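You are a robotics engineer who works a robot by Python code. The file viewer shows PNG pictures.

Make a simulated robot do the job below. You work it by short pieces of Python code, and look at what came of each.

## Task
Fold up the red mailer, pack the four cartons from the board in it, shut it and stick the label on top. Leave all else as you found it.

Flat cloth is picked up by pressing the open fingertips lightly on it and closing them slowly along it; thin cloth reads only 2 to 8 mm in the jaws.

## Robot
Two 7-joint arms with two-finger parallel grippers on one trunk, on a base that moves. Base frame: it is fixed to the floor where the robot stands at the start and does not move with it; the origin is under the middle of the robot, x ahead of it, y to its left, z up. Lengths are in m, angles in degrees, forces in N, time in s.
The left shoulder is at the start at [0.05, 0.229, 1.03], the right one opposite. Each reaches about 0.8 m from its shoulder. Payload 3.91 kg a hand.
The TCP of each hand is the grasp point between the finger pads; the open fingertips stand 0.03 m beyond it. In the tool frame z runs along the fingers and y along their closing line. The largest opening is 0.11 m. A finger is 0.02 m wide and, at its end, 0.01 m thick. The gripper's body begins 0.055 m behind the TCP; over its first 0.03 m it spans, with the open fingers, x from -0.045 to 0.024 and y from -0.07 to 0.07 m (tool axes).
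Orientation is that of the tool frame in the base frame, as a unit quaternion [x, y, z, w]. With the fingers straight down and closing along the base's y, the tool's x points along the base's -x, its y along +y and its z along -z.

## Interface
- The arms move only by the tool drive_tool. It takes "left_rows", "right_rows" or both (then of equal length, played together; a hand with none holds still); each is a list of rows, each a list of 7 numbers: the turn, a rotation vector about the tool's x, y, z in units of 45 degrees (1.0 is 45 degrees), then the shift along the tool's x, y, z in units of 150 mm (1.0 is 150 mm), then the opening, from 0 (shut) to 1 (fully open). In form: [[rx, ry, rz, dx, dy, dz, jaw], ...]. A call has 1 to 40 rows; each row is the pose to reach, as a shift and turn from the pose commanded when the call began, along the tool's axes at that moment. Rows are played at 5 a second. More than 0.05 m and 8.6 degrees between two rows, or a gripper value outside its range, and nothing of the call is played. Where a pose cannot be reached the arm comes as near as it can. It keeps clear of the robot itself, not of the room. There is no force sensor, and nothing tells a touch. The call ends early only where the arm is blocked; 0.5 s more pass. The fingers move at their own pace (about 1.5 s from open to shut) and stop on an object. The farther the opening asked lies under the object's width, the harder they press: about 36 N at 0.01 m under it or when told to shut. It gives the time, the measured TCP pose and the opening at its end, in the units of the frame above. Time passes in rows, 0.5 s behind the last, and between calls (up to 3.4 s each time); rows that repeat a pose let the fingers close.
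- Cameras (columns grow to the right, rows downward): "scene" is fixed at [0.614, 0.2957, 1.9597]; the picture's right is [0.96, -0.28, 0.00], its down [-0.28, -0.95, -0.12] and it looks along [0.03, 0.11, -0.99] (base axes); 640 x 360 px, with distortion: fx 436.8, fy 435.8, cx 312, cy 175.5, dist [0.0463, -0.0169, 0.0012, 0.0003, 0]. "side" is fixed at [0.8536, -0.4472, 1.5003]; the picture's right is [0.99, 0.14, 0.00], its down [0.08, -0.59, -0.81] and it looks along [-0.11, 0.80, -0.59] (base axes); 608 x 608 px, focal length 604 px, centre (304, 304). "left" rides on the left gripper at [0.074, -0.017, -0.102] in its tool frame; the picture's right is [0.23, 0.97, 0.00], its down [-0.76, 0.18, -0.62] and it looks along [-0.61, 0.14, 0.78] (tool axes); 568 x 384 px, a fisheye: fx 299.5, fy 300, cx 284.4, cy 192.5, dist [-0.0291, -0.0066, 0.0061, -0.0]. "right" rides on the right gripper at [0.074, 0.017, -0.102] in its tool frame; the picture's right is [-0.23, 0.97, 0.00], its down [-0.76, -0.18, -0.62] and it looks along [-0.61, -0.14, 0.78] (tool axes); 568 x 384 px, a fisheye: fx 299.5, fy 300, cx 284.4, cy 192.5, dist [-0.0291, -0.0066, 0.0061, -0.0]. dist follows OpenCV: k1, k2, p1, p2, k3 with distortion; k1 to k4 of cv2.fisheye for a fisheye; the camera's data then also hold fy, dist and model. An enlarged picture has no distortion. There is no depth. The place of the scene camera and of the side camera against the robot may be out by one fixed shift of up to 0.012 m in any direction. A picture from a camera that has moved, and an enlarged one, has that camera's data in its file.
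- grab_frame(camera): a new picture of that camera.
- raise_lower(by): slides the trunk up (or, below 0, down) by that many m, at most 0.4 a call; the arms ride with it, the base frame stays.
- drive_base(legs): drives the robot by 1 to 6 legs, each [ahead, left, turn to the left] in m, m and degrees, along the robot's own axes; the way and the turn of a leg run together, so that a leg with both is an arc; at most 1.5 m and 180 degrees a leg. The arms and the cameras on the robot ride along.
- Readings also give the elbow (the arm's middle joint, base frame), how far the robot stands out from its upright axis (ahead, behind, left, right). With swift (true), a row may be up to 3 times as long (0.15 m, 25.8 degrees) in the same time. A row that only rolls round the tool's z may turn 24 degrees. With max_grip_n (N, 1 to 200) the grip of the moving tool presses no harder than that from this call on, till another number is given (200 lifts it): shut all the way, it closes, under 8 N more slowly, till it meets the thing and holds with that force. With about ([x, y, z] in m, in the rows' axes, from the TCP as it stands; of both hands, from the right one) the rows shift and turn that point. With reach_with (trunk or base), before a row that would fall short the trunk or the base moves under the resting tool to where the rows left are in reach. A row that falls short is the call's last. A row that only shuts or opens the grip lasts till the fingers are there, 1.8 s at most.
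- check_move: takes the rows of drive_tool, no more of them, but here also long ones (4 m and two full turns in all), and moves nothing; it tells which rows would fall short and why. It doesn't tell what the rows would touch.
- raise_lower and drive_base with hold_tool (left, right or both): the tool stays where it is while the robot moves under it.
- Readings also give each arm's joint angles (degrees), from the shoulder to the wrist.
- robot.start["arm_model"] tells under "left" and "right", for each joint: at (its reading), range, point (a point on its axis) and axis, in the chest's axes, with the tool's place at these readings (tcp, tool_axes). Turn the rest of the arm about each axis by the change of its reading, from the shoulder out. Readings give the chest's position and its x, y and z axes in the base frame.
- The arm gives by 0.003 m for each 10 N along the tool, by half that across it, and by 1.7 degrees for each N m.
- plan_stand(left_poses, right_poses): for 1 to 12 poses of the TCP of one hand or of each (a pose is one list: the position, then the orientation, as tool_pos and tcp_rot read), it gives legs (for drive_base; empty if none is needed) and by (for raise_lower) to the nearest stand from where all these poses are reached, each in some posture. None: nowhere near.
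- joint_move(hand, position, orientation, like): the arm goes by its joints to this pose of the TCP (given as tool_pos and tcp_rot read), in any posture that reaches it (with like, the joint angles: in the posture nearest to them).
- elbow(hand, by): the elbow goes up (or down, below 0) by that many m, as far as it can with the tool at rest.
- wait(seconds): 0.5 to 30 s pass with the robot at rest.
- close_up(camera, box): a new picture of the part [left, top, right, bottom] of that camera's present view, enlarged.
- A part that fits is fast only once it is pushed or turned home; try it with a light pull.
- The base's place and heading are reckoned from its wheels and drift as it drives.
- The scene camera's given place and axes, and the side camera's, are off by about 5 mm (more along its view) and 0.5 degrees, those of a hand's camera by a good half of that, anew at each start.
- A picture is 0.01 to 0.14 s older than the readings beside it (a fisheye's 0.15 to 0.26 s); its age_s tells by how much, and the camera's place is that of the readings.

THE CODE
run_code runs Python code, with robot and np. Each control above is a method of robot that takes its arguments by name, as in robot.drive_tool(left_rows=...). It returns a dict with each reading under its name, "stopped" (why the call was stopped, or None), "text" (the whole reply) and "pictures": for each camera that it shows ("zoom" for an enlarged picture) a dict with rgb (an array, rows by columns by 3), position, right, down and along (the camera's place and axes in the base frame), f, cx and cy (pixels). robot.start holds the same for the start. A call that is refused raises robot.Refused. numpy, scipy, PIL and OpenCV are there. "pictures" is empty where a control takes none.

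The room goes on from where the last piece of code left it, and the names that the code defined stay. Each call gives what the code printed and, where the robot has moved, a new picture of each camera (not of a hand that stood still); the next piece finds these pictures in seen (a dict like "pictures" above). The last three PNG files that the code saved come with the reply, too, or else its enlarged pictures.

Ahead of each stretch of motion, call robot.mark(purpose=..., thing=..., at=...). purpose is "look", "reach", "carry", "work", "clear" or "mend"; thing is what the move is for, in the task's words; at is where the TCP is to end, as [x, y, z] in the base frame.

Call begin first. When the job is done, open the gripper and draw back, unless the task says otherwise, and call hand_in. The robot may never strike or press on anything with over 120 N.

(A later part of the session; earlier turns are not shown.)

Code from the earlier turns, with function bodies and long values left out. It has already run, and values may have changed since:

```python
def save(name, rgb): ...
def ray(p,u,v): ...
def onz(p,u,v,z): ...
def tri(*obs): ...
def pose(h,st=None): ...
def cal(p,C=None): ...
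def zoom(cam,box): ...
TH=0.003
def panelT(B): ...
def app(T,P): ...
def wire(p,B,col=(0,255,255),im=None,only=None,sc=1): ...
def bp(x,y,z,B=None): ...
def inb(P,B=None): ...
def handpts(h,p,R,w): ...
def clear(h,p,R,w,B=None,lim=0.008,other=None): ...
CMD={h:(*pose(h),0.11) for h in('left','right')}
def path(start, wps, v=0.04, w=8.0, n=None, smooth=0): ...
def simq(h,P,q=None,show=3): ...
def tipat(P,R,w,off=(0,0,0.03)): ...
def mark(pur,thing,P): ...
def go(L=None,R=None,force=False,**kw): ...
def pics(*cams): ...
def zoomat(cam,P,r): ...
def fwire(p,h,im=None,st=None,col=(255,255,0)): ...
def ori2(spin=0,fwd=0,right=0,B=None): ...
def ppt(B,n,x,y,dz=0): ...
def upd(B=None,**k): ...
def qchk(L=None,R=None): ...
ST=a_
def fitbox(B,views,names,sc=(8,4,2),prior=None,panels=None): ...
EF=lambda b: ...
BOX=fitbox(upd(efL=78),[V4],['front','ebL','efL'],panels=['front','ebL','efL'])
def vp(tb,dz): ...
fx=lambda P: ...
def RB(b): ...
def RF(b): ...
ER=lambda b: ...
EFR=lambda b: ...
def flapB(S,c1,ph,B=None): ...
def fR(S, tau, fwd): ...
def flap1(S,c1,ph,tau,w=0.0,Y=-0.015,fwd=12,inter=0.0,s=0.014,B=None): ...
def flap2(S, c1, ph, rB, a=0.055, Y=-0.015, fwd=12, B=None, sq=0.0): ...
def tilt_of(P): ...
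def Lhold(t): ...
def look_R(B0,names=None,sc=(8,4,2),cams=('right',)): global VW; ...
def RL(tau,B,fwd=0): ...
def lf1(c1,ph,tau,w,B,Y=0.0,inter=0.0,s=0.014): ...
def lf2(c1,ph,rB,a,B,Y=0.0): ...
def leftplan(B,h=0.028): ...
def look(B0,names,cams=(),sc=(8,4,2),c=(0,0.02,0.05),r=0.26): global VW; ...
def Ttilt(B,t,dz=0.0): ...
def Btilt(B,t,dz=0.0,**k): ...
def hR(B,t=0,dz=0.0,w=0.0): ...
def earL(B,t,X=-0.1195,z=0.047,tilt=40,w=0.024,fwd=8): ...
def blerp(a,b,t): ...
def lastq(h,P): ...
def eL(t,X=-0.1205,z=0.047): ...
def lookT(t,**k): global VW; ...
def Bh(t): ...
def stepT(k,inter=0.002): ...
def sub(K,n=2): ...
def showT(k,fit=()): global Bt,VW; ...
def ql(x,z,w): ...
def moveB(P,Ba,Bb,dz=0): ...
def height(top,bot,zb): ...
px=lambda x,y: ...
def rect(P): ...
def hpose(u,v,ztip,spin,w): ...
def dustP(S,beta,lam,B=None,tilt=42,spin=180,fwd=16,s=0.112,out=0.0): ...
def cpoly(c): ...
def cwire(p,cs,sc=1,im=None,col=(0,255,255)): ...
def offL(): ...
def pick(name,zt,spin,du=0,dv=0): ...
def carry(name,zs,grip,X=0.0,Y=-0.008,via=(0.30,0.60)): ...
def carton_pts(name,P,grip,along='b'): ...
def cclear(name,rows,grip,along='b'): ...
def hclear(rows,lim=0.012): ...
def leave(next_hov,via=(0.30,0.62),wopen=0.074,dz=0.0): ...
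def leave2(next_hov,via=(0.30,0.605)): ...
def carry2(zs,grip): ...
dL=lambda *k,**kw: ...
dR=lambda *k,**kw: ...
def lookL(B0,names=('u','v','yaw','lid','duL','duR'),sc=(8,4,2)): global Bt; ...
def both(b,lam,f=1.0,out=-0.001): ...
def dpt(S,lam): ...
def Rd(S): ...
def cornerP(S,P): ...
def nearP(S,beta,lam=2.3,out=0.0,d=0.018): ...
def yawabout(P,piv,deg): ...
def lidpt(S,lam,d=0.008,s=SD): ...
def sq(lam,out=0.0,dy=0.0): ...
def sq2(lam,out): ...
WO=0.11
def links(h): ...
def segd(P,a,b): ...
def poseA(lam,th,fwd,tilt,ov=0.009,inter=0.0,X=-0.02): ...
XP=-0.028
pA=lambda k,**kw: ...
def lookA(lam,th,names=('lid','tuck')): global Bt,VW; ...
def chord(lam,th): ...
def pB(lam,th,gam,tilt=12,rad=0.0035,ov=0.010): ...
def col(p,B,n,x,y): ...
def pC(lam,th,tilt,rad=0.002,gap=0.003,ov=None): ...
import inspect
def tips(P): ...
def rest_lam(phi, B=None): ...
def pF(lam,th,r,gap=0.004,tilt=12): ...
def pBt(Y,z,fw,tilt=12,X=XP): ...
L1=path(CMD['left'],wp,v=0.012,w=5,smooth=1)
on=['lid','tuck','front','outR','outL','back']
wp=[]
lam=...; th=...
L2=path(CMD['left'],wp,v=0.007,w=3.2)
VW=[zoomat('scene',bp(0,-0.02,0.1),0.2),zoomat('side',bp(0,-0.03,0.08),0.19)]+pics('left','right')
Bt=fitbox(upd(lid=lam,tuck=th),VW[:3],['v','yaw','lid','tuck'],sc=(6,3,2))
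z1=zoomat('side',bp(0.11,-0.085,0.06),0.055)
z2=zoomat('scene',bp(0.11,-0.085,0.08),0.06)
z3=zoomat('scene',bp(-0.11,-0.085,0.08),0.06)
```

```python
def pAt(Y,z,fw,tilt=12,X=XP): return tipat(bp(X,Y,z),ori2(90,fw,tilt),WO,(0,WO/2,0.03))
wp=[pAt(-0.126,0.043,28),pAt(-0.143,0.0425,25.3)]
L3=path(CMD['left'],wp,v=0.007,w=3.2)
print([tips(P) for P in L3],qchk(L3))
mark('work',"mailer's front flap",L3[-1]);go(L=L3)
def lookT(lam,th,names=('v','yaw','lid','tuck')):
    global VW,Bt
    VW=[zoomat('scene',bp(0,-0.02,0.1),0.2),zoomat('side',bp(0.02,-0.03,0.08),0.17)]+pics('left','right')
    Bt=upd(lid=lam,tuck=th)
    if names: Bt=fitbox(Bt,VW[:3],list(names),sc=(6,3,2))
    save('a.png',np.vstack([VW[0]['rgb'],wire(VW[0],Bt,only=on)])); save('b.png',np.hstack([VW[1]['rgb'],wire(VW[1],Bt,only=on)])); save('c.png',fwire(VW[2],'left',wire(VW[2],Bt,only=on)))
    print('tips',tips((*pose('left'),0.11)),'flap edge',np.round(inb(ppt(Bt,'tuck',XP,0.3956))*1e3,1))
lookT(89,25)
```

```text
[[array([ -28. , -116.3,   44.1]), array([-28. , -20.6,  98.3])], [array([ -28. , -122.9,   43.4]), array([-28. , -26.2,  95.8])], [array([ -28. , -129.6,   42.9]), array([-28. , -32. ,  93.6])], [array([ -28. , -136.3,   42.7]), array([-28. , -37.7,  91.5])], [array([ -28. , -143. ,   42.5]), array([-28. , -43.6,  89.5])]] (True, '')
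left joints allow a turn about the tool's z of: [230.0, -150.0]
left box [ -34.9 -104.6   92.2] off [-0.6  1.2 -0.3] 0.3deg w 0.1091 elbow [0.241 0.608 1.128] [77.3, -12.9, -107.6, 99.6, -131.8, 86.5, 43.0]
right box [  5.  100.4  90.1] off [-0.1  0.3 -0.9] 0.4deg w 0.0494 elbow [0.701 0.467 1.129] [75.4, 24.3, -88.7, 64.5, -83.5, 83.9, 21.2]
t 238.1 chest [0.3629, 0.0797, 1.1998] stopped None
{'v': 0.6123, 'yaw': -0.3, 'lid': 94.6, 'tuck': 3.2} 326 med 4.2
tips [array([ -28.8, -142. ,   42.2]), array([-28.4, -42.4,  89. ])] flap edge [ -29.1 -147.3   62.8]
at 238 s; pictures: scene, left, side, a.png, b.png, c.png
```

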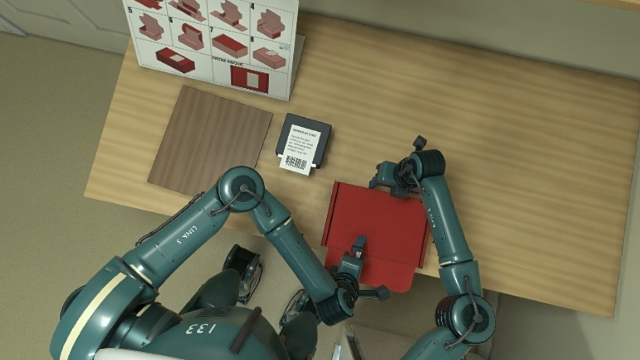

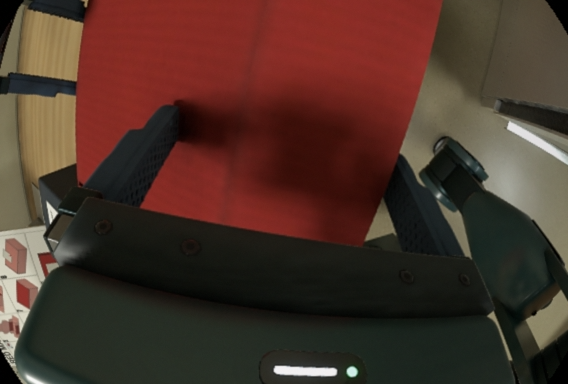

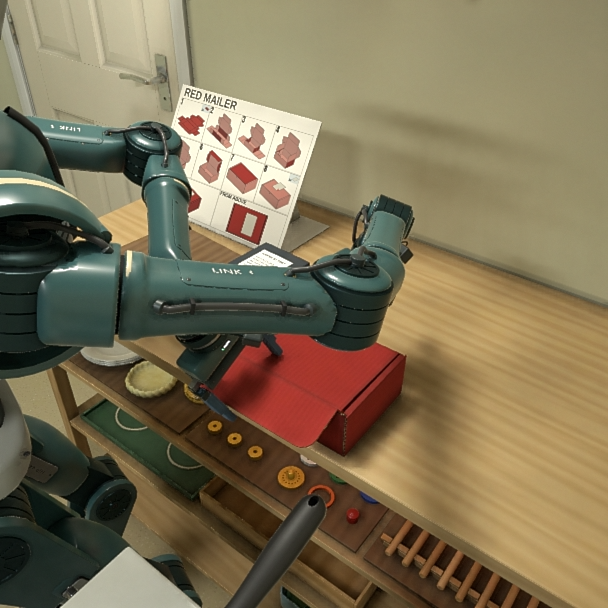

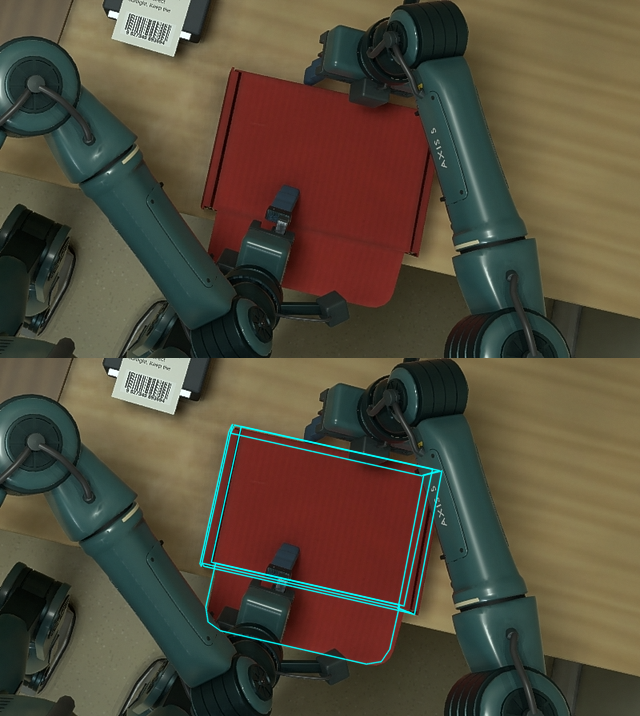

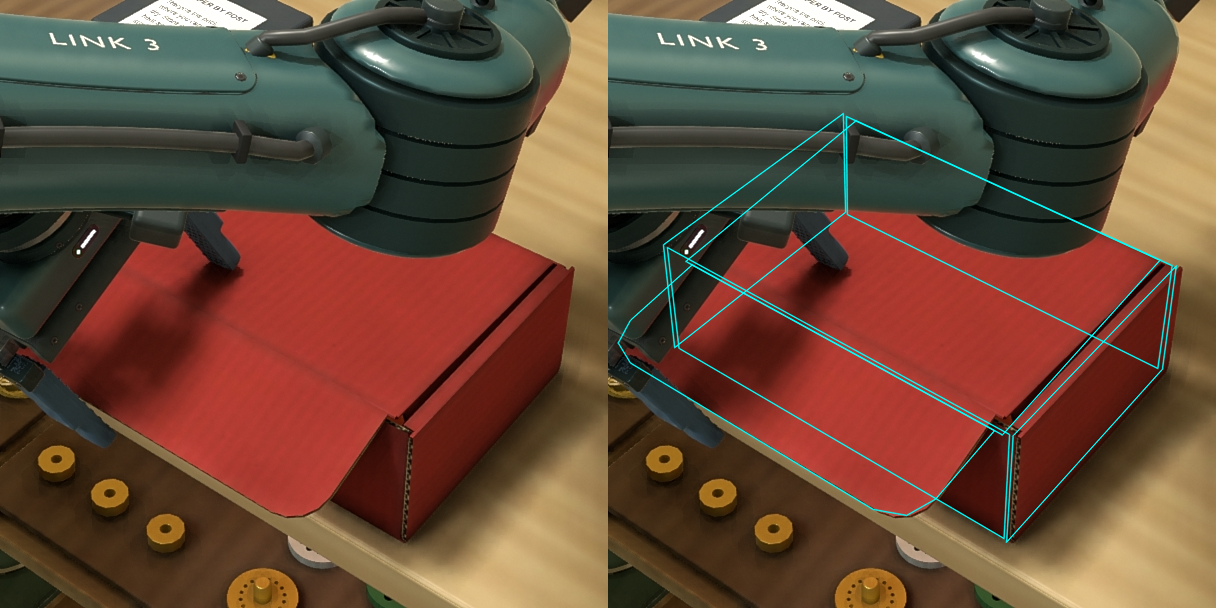

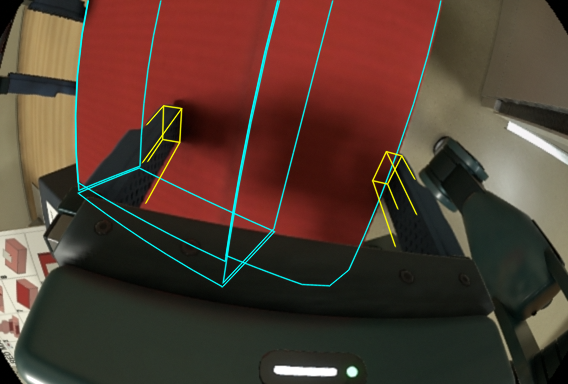

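```python
BOX.update(u=0.5435,v=0.6120,yaw=0.0,lid=89.5,tuck=17)
JR=links('right')
S=[(89,20,0.020,0.002),(86,31,0.019,0.005),(80,43,0.018,0.006),(73,57,0.016,0.006),(65,72,0.015,0.006),(58,85,0.014,0.005),(54.5,95,0.013,0.005),(54,104.5,0.012,0.004)]
WP=[]
for lam,th,ov,rad in S:
    P,fw=pC(lam,th,12,rad=rad,gap=0.002,ov=ov);WP.append(P);B=upd(lid=lam,tuck=th);HP=handpts('left',*P)
    print(lam,th,round(fw,1),'edge',np.round(inb(ppt(B,'tuck',XP,0.3956))*1e3)[1:],tips(P),clear('left',*P,B=B,lim=0.015,other=CMD['right']),round(segd(HP['cam'],JR[3],JR[5])*1e3))
L4=path(CMD['left'],WP[:6],v=0.009,w=3)
print(len(L4),qchk(L4));q=simq('left',L4,show=4)
```

```text
89 20 25.0 edge [-147.   64.] [array([ -23.8, -136.2,   45.2]), array([-23.8, -36.5,  91.7])] {'f+:tuck': -1.5, 'f-:lid': 2.3} 125
86 31 28.4 edge [-143.   63.] [array([ -24. , -128. ,   45.6]), array([-24. , -31.3,  98. ])] {'f+:tuck': -1.5, 'f-:lid': 2.9} 126
80 43 27.8 edge [-136.   73.] [array([ -24.3, -123.1,   58.6]), array([-24.3, -25.7, 109.8])] {'f+:tuck': -1.4, 'f-:lid': 3.6} 115
73 57 27.0 edge [-126.   84.] [array([ -24.7, -114.2,   71.3]), array([-24.7, -16.2, 121.2])] {'f+:tuck': -1.2, 'f-:lid': 3.9} 105
65 72 24.4 edge [-112.   98.] [array([ -24.9, -101. ,   85.3]), array([-24.9,  -0.8, 130.7])] {'f+:tuck': -1.2, 'f-:lid': 4.4} 90
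58 85 19.5 edge [-97. 110.] [array([-25.1, -88.3,  97.2]), array([-25.1,  15.4, 133.9])] {'f+:front': 13.6, 'f+:tuck': -1.2, 'f-:lid': 4.2} 76
54.5 95 15.7 edge [-84. 113.] [array([-25.3, -77.1, 100.9]), array([-25.3,  28.8, 130.7])] {'f+:front': 14.1, 'f+:tuck': -1.2, 'f-:lid': 4.4, 'body:lid': 12.9, 'body:tuck': 12.9, 'hands': 39.6} 67
54 104.5 13.5 edge [-73. 109.] [array([-25.5, -67.7,  97.6]), array([-25.5,  39.3, 123.2])] {'f+:front': 11.6, 'f+:tuck': -1.5, 'f-:lid': 4.0, 'body:lid': 5.4, 'body:tuck': 5.0, 'hands': 34.7} 62
10 (True, '')
left 0 [  78  -12 -107   99 -131   86   42] err 0mm 0 elbow [0.24 0.61 1.13]
left 4 [  81  -11 -105  100 -130   87   40] err 0mm 0 elbow [0.23 0.62 1.15]
left 8 [  82   -6 -100   98 -124   84   33] err 0mm 0 elbow [0.21 0.63 1.16]
left 9 [  82   -5  -98   98 -121   83   30] err 0mm 0 elbow [0.2  0.63 1.16]
at 238 s; pictures: scene, side
```

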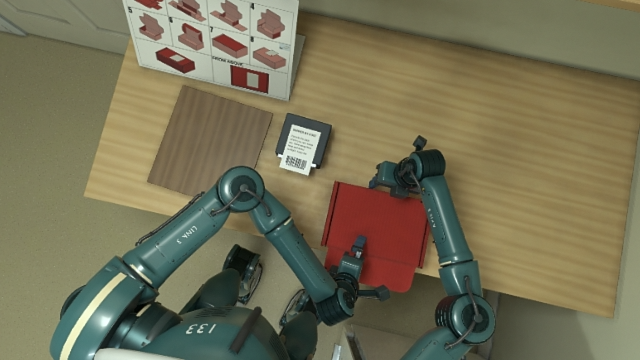

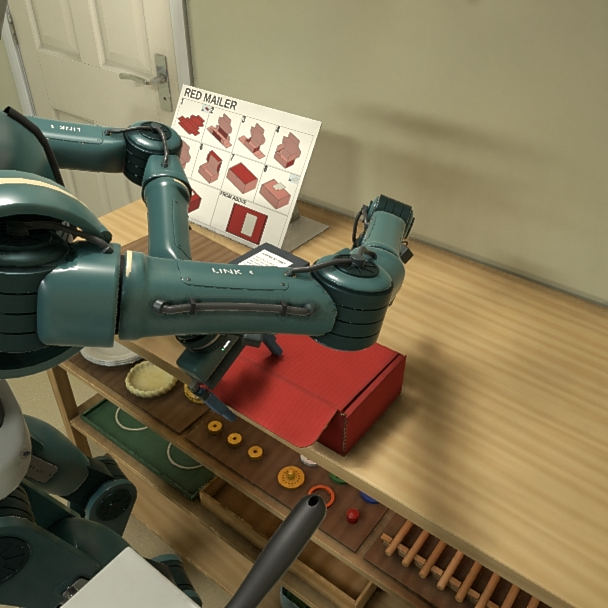

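```python
L4=path(CMD['left'],WP[:3],v=0.007,w=3)
mark('work',"mailer's front flap",L4[-1]);go(L=L4)
lookT(80,40,names=('v','lid','tuck'))
```

```text
left joints allow a turn about the tool's z of: [220.0, -160.0]
left box [-30.1 -92.3 110.2] off [ 0.4 -4.2  0. ] 0.7deg w 0.1098 elbow [0.238 0.611 1.142] [79.8, -12.4, -106.2, 99.6, -130.9, 87.4, 41.1]
right box [  4.3 101.8  91.1] off [-0.1  3.7  0.1] 0.8deg w 0.0494 elbow [0.698 0.467 1.128] [75.5, 24.2, -88.6, 64.4, -83.6, 83.6, 21.3]
t 239.5 chest [0.363, 0.0795, 1.1998] stopped None
{'v': 0.6166, 'lid': 81.8, 'tuck': 33.0} 245 med 3.0
tips [array([ -24.5, -127.7,   58.8]), array([-23.3, -30. , 109.4])] flap edge [ -28.  -137.7   77. ]
at 240 s; pictures: scene, left, side, a.png, b.png, c.png
```

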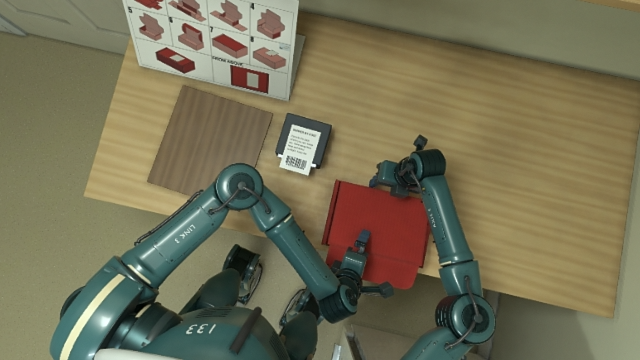

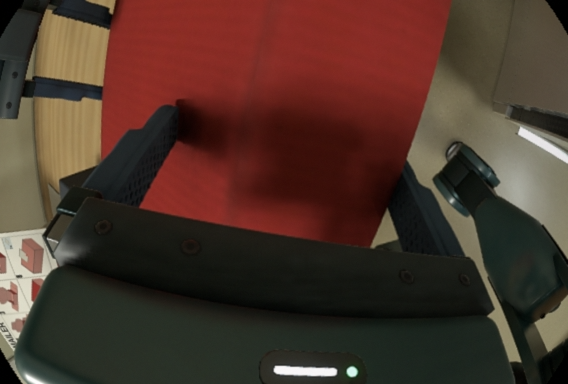

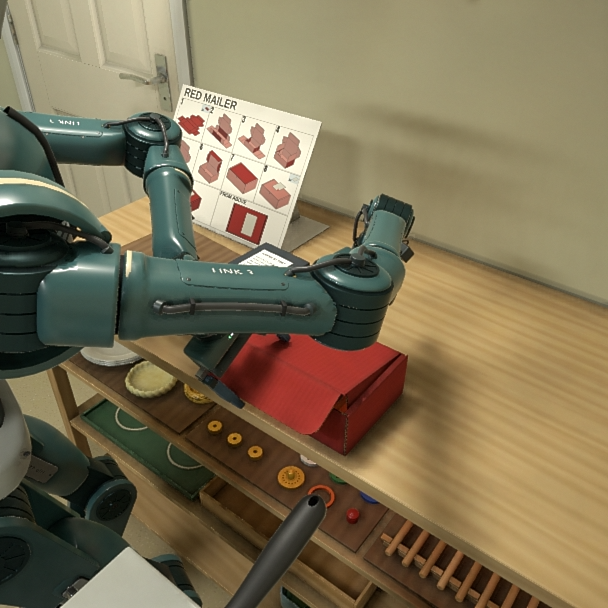

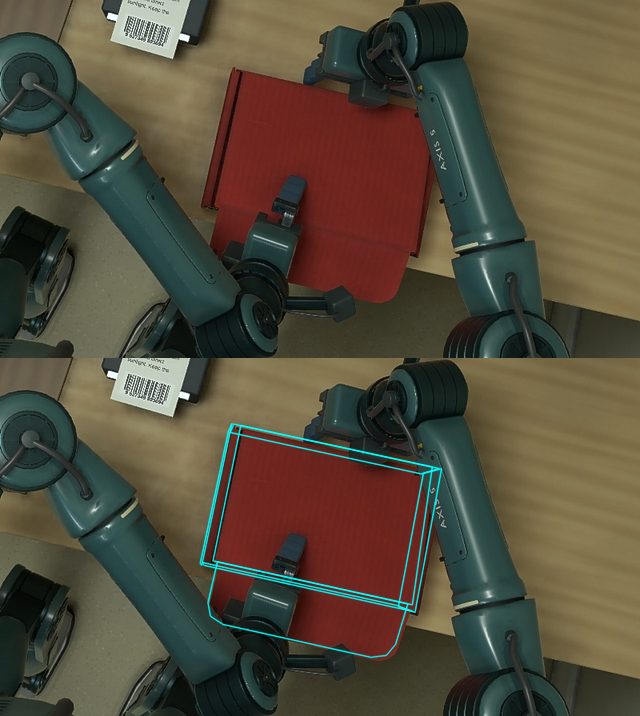

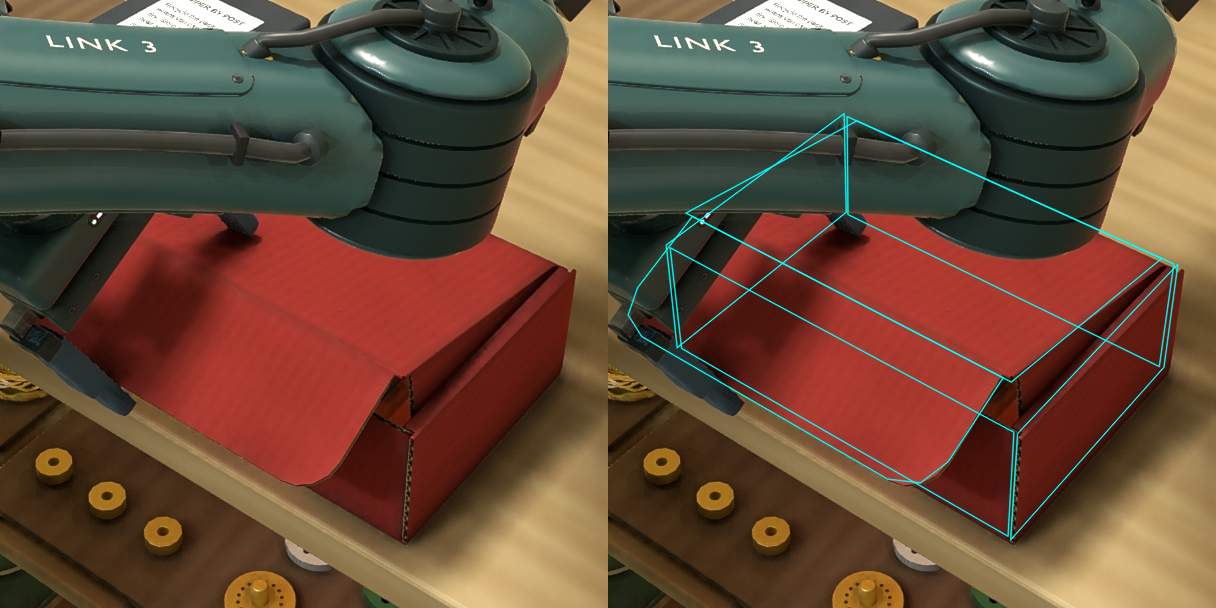

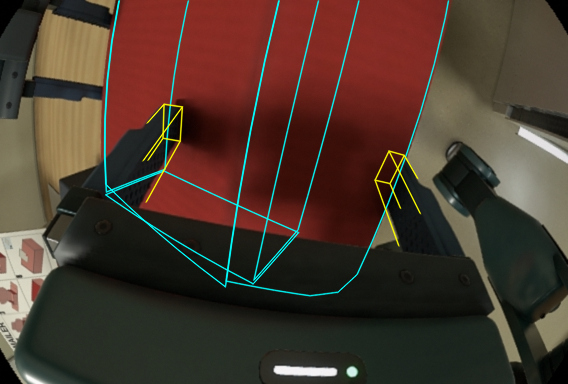

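```python
WP2=[]
for lam,th,ov,rad in [(73,57,0.017,0.008),(65,72,0.016,0.008),(58,85,0.015,0.008)]:
    P,fw=pC(lam,th,12,rad=rad,gap=0.002,ov=ov);WP2.append(P)
L5=path(CMD['left'],WP2,v=0.008,w=3)
mark('work',"mailer's front flap",L5[-1]);go(L=L5)
def lookT(lam,th,names=('v','yaw','lid','tuck')):
    global VW,Bt
    VW=[zoomat('scene',bp(0,0,0.12),0.18),zoomat('side',bp(0.02,-0.03,0.1),0.17)]+pics('left','right')
    Bt=upd(lid=lam,tuck=th)
    if names: Bt=fitbox(Bt,VW[:3],list(names),sc=(6,3,2))
    save('a.png',np.vstack([VW[0]['rgb'],wire(VW[0],Bt,only=on)])); save('b.png',np.hstack([VW[1]['rgb'],wire(VW[1],Bt,only=on)])); save('c.png',fwire(VW[2],'left',wire(VW[2],Bt,only=on)))
    print('tips',tips((*pose('left'),0.11)),'flap edge',np.round(inb(ppt(Bt,'tuck',XP,0.3956))*1e3,1))
lookT(58,84,names=('v','lid','tuck'))
```

```text
left joints allow a turn about the tool's z of: [210.0, -170.0]
left box [-30.5 -44.9 143.1] off [ 0.6 -1.7  0.8] 0.6deg w 0.1098 elbow [0.206 0.632 1.156] [82.6, -5.1, -98.9, 97.4, -122.3, 82.8, 30.5]
right box [  4.3 101.7  90.9] off [-0.2  3.6 -0.1] 0.8deg w 0.0494 elbow [0.698 0.467 1.128] [75.5, 24.3, -88.6, 64.5, -83.6, 83.6, 21.4]
t 241.4 chest [0.363, 0.0796, 1.1997] stopped None
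{'v': 0.6186, 'lid': 60.5, 'tuck': 78.2} 245 med 2.43
tips [array([-24.3, -86.2,  96.4]), array([-24. ,  16.9, 134.9])] flap edge [-28.  -97.9 107.8]
at 241 s; pictures: scene, left, side, a.png, b.png, c.png
```

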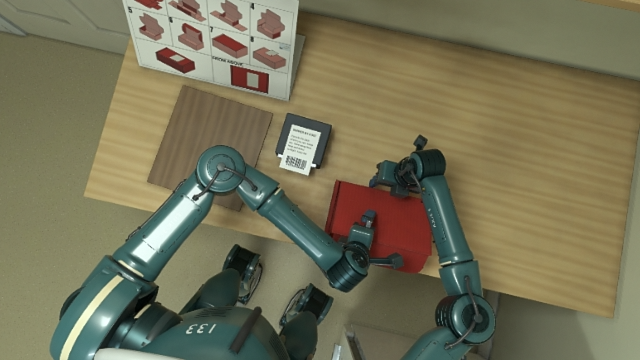

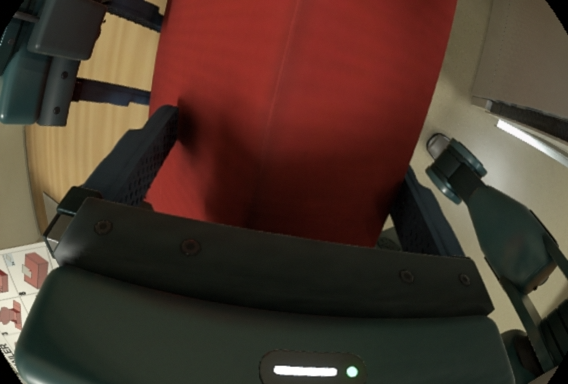

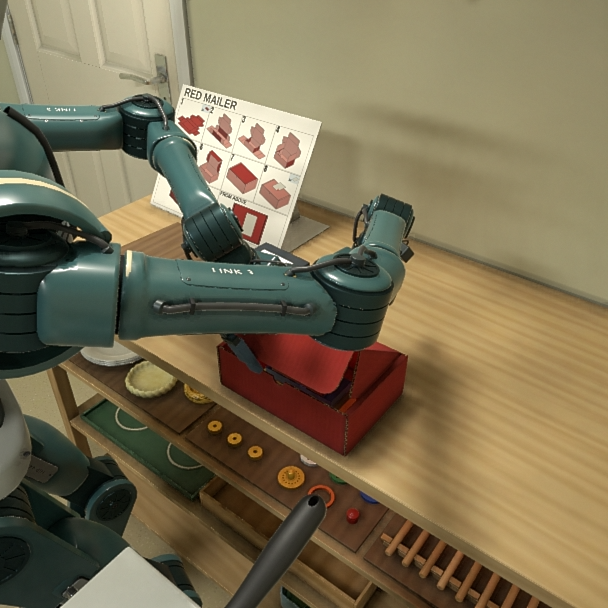

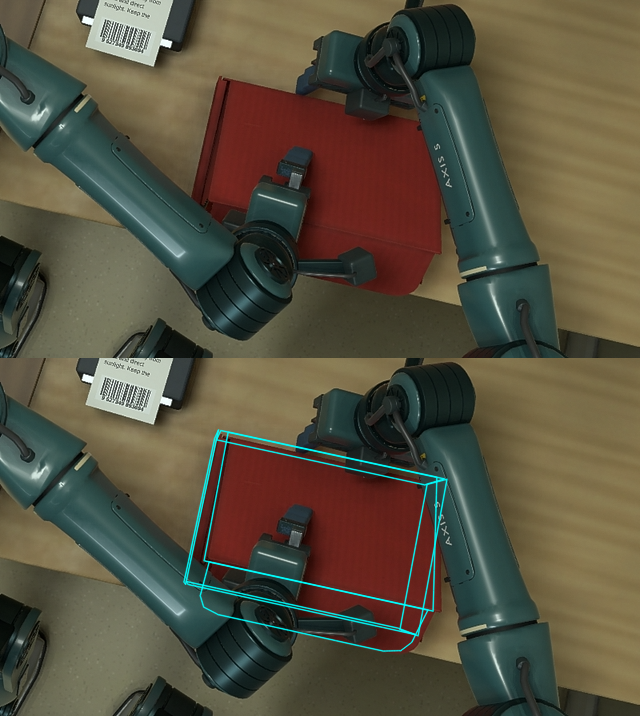

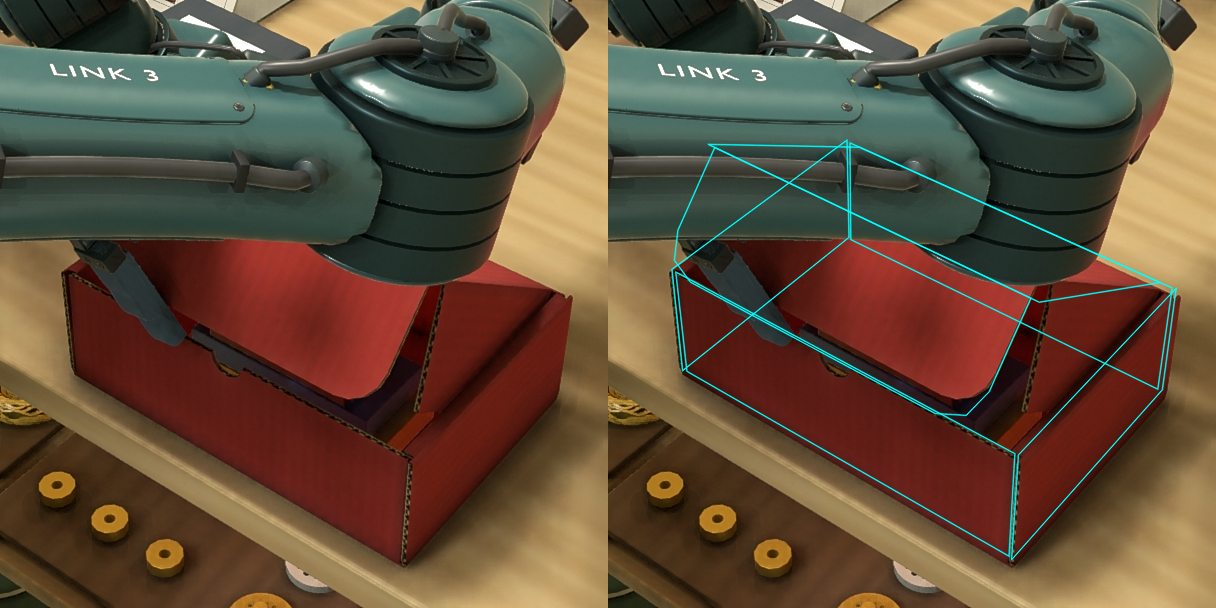

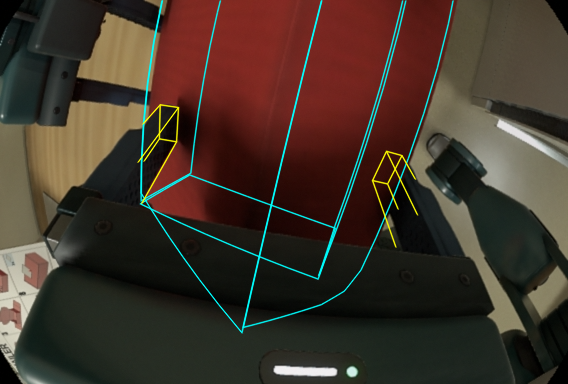

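```python
Bb=fitbox(upd(lid=58.5,tuck=83,v=0.614),VW[:2],['u','v','yaw'],sc=(4,2),panels=['front','outR','outL','base'])
Bt=fitbox(Bb,VW[:3],['lid','tuck'],sc=(4,2),panels=['lid','tuck','duR'])
z1=zoomat('side',bp(-0.02,-0.085,0.09),0.06)
save('a.png',np.hstack([z1['rgb'],fwire(z1,'left',wire(z1,Bt,only=on))]))
save('b.png',np.hstack([VW[1]['rgb'],wire(VW[1],Bt,only=on+['duR'])]))
save('c.png',np.vstack([wire(VW[0],Bt,only=on)]))
print('flap edge',np.round(inb(ppt(Bt,'tuck',XP,0.3956))*1e3,1))
```

```text
{'u': 0.5461, 'v': 0.6169, 'yaw': -0.2} 74 med 0.83
{'lid': 56.8, 'tuck': 79.7} 74 med 0.96
flap edge [-25.7 -96.1 118.4]
at 241 s; pictures: a.png, b.png, c.png
```

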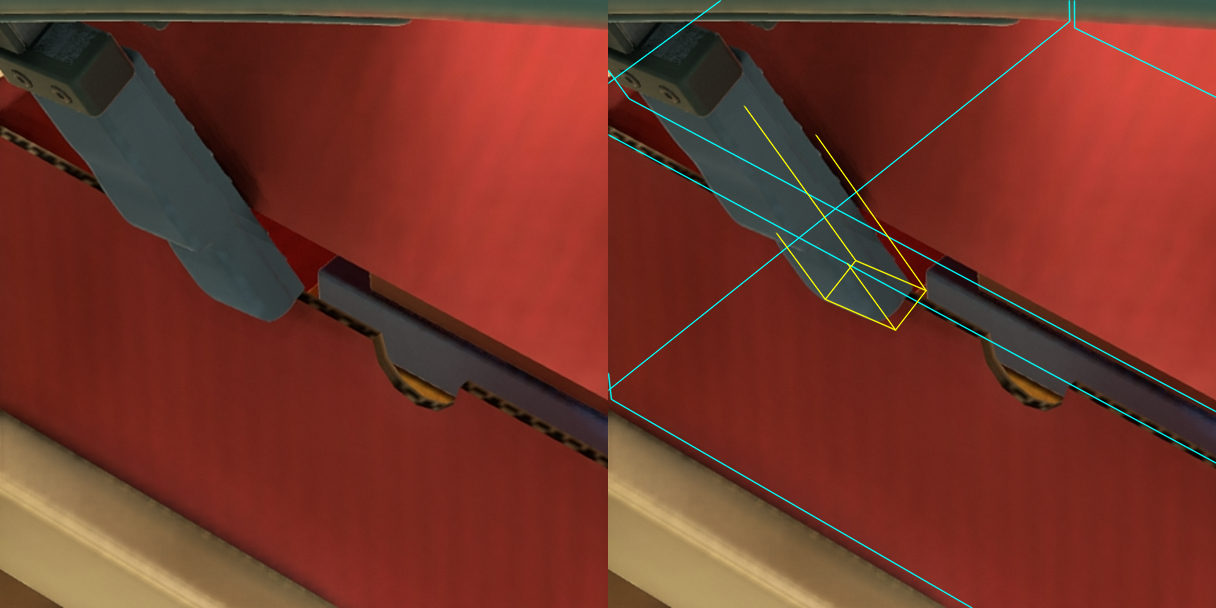

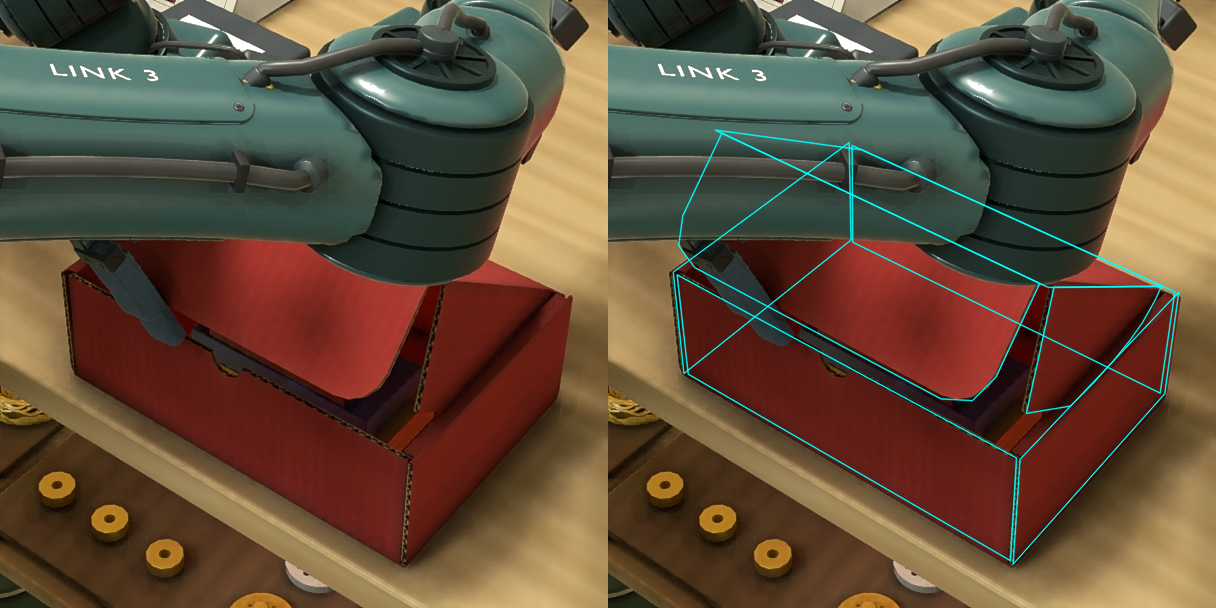

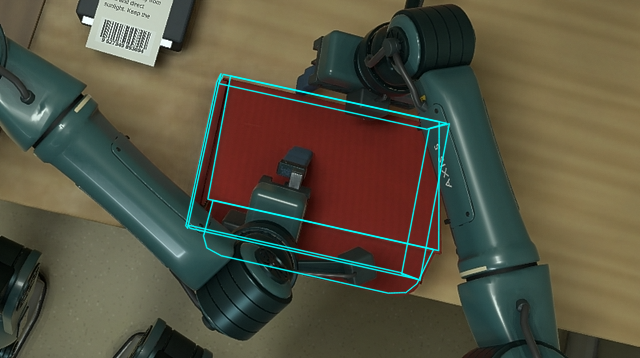

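```python
BOX.update(u=0.5445,v=0.6165,yaw=-0.2,lid=56.8,tuck=80)
q=cal(z1)
for px in((321,262),(600,428)): print('carton top edge',np.round(inb(onz(q,px,0.862))*1e3,1))
for px in((305,293),(600,455)): print('wall top',np.round(inb(onz(q,px,0.8823))*1e3,1))
def pAw(Y,z,fw,w,tilt=12,X=-0.025): return tipat(bp(X,Y,z),ori2(90,fw,tilt),w,(0,w/2,0.03))
def lid_by_B(P):
    HP=handpts('left',*P)
    for lam in np.arange(45,92,0.25):
        T=panelT(upd(lid=lam))['lid']
        if app(np.linalg.inv(T),HP['f-'])[:,2].max()<-TH/2: return lam
print(tips(CMD['left']),lid_by_B(CMD['left']),lid_by_B((*pose('left'),0.11)))
JR=links('right')
for a in[(-0.080,0.096,16.5,0.11),(-0.072,0.095,13.5,0.11),(-0.072,0.094,10,0.102),(-0.072,0.093,7,0.094),(-0.073,0.093,5,0.088)]:
    P=pAw(*a);lam=lid_by_B(P);HP=handpts('left',*P)
    print(a,tips(P),lam,clear('left',*P,B=upd(lid=lam,tuck=104),lim=0.012,other=CMD['right']),round(segd(HP['cam'],JR[3],JR[5])*1e3))
```

```text
Traceback (most recent call last):
  File "code171", line 4, in <module>
    for px in((321,262),(600,428)): print('carton top edge',np.round(inb(onz(q,px,0.862))*1e3,1))
                                                                         ~~~^^^^^^^^^^^^
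TypeError: onz() missing 1 required positional argument: 'z'
at 241 s; pictures: none, as the robot has not moved
```

```python
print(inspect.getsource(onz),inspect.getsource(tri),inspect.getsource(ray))
for px in((321,262),(600,428)): print('carton top edge',np.round(inb(onz(q,*px,0.862))*1e3,1))
for px in((305,293),(600,455)): print('wall top',np.round(inb(onz(q,*px,0.8823))*1e3,1))
def pAw(Y,z,fw,w,tilt=12,X=-0.025): return tipat(bp(X,Y,z),ori2(90,fw,tilt),w,(0,w/2,0.03))
def lid_by_B(P):
    HP=handpts('left',*P)
    for lam in np.arange(45,92,0.25):
        T=panelT(upd(lid=lam))['lid']
        if app(np.linalg.inv(T),HP['f-'])[:,2].max()<-TH/2: return lam
print(tips(CMD['left']),lid_by_B(CMD['left']),lid_by_B((*pose('left'),0.11)))
JR=links('right')
for a in[(-0.080,0.096,16.5,0.11),(-0.072,0.095,13.5,0.11),(-0.072,0.094,10,0.102),(-0.072,0.093,7,0.094),(-0.073,0.093,5,0.088)]:
    P=pAw(*a);lam=lid_by_B(P);HP=handpts('left',*P)
    print(a,tips(P),lam,clear('left',*P,B=upd(lid=lam,tuck=104),lim=0.012,other=CMD['right']),round(segd(HP['cam'],JR[3],JR[5])*1e3))
```

```text
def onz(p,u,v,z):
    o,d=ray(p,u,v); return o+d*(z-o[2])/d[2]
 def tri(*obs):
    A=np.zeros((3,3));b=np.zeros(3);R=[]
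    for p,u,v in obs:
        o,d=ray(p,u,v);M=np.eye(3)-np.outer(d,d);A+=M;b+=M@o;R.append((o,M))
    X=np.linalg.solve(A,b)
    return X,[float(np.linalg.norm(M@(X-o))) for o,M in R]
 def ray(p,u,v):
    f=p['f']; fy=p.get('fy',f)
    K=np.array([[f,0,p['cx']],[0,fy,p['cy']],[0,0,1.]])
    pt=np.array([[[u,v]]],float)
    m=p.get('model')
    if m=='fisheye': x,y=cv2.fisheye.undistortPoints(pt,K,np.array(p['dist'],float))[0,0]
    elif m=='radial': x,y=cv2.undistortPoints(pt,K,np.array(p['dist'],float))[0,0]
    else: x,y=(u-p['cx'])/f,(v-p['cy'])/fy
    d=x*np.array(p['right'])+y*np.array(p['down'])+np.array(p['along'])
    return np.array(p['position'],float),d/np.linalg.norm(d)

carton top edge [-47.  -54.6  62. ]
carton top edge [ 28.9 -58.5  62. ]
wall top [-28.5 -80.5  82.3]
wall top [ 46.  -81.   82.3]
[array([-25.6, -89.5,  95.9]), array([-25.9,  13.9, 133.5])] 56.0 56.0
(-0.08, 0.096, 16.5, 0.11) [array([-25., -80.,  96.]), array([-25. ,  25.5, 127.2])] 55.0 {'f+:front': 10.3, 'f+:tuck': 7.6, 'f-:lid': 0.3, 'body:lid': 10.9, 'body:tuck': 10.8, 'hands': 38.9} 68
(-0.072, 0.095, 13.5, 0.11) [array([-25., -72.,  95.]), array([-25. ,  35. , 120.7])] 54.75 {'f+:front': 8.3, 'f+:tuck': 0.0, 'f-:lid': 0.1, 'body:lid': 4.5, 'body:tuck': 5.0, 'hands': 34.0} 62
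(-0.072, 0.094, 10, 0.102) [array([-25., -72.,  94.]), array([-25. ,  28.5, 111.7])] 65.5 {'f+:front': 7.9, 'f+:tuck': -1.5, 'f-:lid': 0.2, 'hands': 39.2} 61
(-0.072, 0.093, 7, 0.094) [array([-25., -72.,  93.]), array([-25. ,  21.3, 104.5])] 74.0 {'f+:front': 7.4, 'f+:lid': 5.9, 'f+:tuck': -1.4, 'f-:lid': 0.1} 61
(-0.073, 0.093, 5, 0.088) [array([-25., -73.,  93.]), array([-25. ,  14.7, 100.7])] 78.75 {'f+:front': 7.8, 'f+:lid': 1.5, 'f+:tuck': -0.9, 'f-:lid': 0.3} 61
at 241 s; pictures: none, as the robot has not moved
```

```python
L6=path(CMD['left'],[pAw(-0.080,0.096,16.5,0.11),pAw(-0.070,0.095,13.5,0.11)],v=0.006,w=2)
print(len(L6),qchk(L6))
mark('work',"mailer's front flap",L6[-1]);go(L=L6)
def lookU(lam,th):
    global VW,Bt,z1
    VW=[zoomat('scene',bp(0,0,0.12),0.18),zoomat('side',bp(0.02,-0.03,0.1),0.17)]+pics('left','right')
    Bb=fitbox(upd(lid=lam,tuck=th),VW[:2],['u','v','yaw'],sc=(4,2),panels=['front','outR','outL','base'])
    Bt=fitbox(Bb,VW[:3],['lid','tuck'],sc=(6,3,2),panels=['lid','tuck','duR'])
    z1=zoomat('side',bp(0.035,-0.08,0.09),0.09)
    save('a.png',np.hstack([z1['rgb'],fwire(z1,'left',wire(z1,Bt,only=on+['duR']))]))
    save('b.png',np.vstack([VW[0]['rgb'],wire(VW[0],Bt,only=on)]));save('c.png',fwire(VW[2],'left',wire(VW[2],Bt,only=on)))
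    print('tips',tips((*pose('left'),ST['left_gripper_width'])),'flap edge',np.round(inb(ppt(Bt,'tuck',XP,0.3956))*1e3,1))
lookU(54,102)
```

```text
5 (True, '')
left joints allow a turn about the tool's z of: [200.0, -180.0]
left box [-31.  -27.3 141.7] off [ 0.2 -4.   5.3] 0.7deg w 0.1098 elbow [0.19  0.635 1.152] [81.5, -2.3, -96.1, 92.7, -116.4, 79.2, 22.7]
right box [ 2.8 97.1 91.5] off [-0.3  3.5  0.5] 1.0deg w 0.0494 elbow [0.698 0.467 1.128] [75.5, 24.2, -88.6, 64.4, -83.6, 83.5, 21.4]
t 242.9 chest [0.3619, 0.0788, 1.1991] stopped None
{'u': 0.5458, 'v': 0.6171, 'yaw': -0.3} 109 med 1.08
{'lid': 54.8, 'tuck': 96.1} 78 med 1.39
tips [array([-24.9, -73.4,  99.8]), array([-24.9,  33.1, 126.7])] flap edge [-26.9 -82.5 111.7]
at 243 s; pictures: scene, left, side, a.png, b.png, c.png
```

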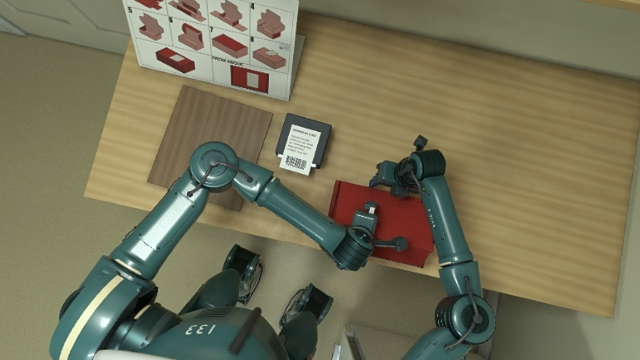

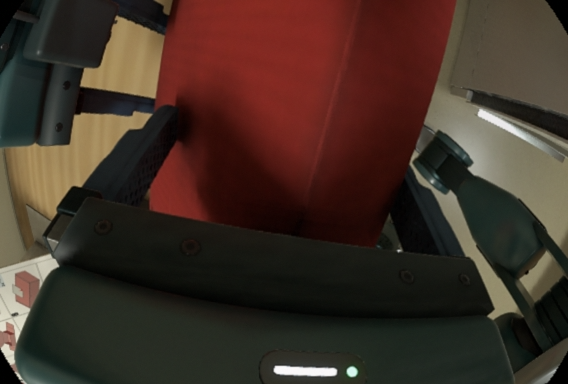

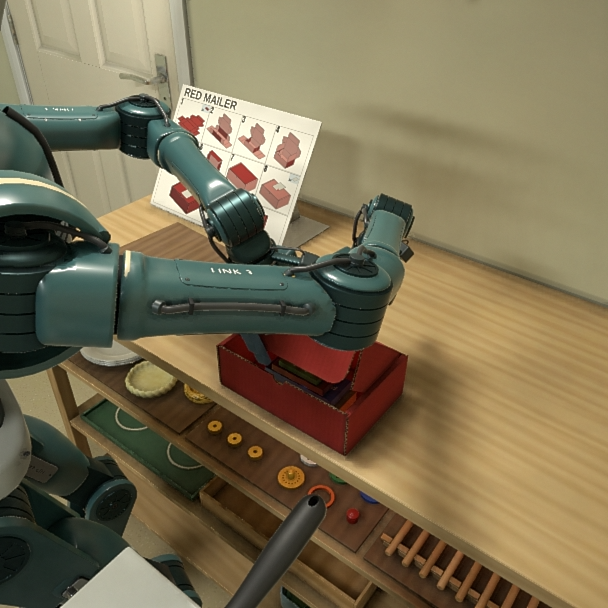

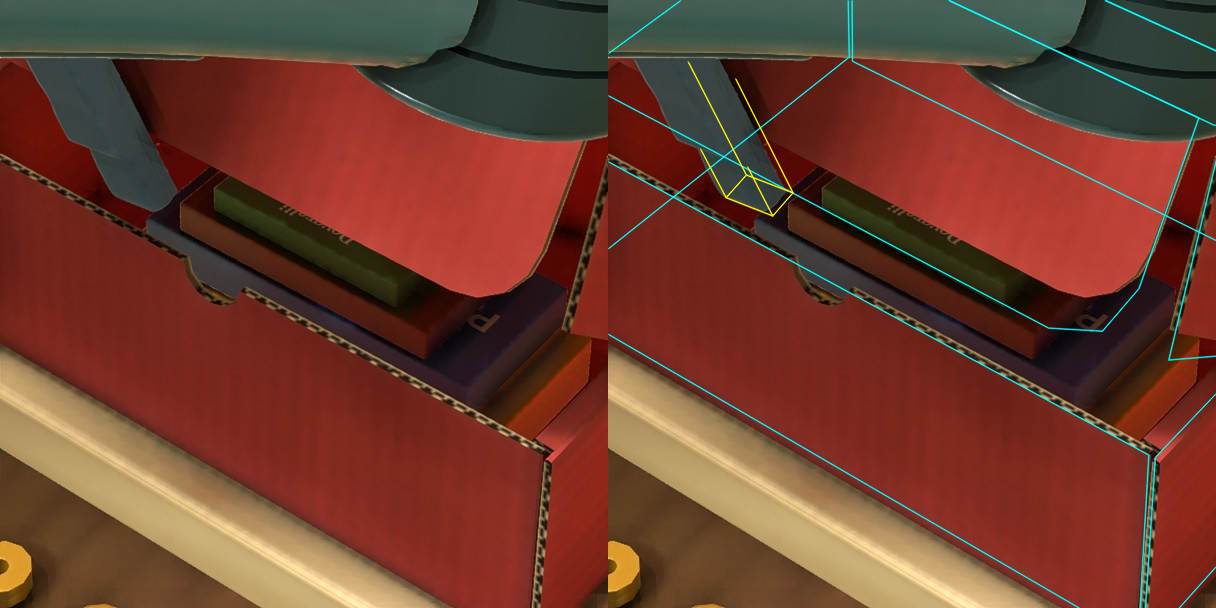

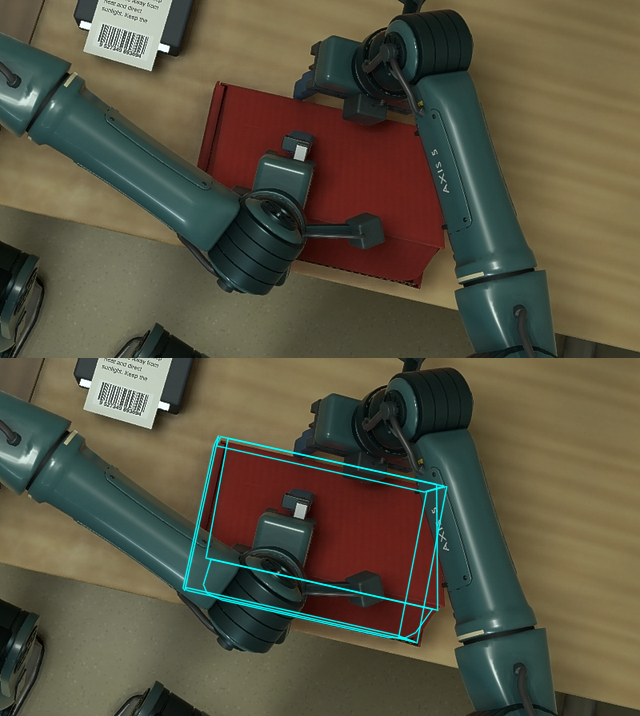

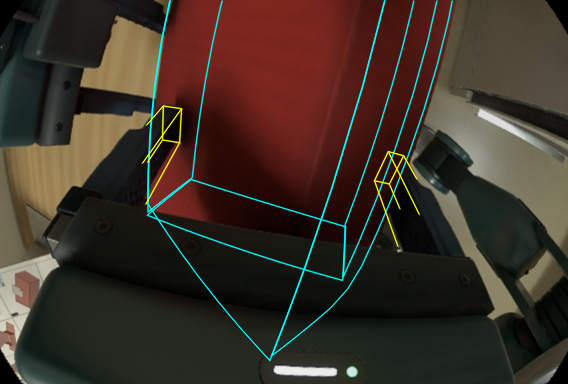

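```python
Bb=upd(u=0.5455,v=0.6168,yaw=-0.25)
Bt=fitbox(upd(Bb,lid=50,tuck=98),[VW[0],z1,VW[2]],['lid','tuck'],sc=(3,2),panels=['lid','tuck','duR'])
save('a.png',np.hstack([z1['rgb'],fwire(z1,'left',wire(z1,Bt,only=on+['duR']))]))
zl=zoom('left',[200,120,480,300])
save('b.png',np.vstack([np.clip(zl['rgb'].astype(float)*2,0,255).astype(np.uint8),wire(zl,Bt,only=['lid','tuck'])]))
zr=pics('right')[0];save('c.png',wire(zr,Bt,only=['lid','back','outL','outR']))
p,R=pose('left')
for n,y in(('lid',0.3215),('tuck',0.3956)): P=ppt(Bt,n,XP,y);print(n,np.round(inb(P)*1e3,1),'tool',np.round(R.T@(P-p)*1e3,1))
print(clear('left',p,R,0.11,B=Bt,lim=0.012))
```

```text
{'lid': 50.2, 'tuck': 96.6} 75 med 1.52
lid [-27.  -38.  185.8] tool [ 13.2  -0.5 -43.6]
tuck [-27.1 -79.4 124.4] tool [ 3.1 54.7  4.8]
{'f+:tuck': -0.4, 'f-:lid': -1.3, 'body:lid': 3.2, 'body:tuck': 3.8}
at 243 s; pictures: a.png, b.png, c.png
```

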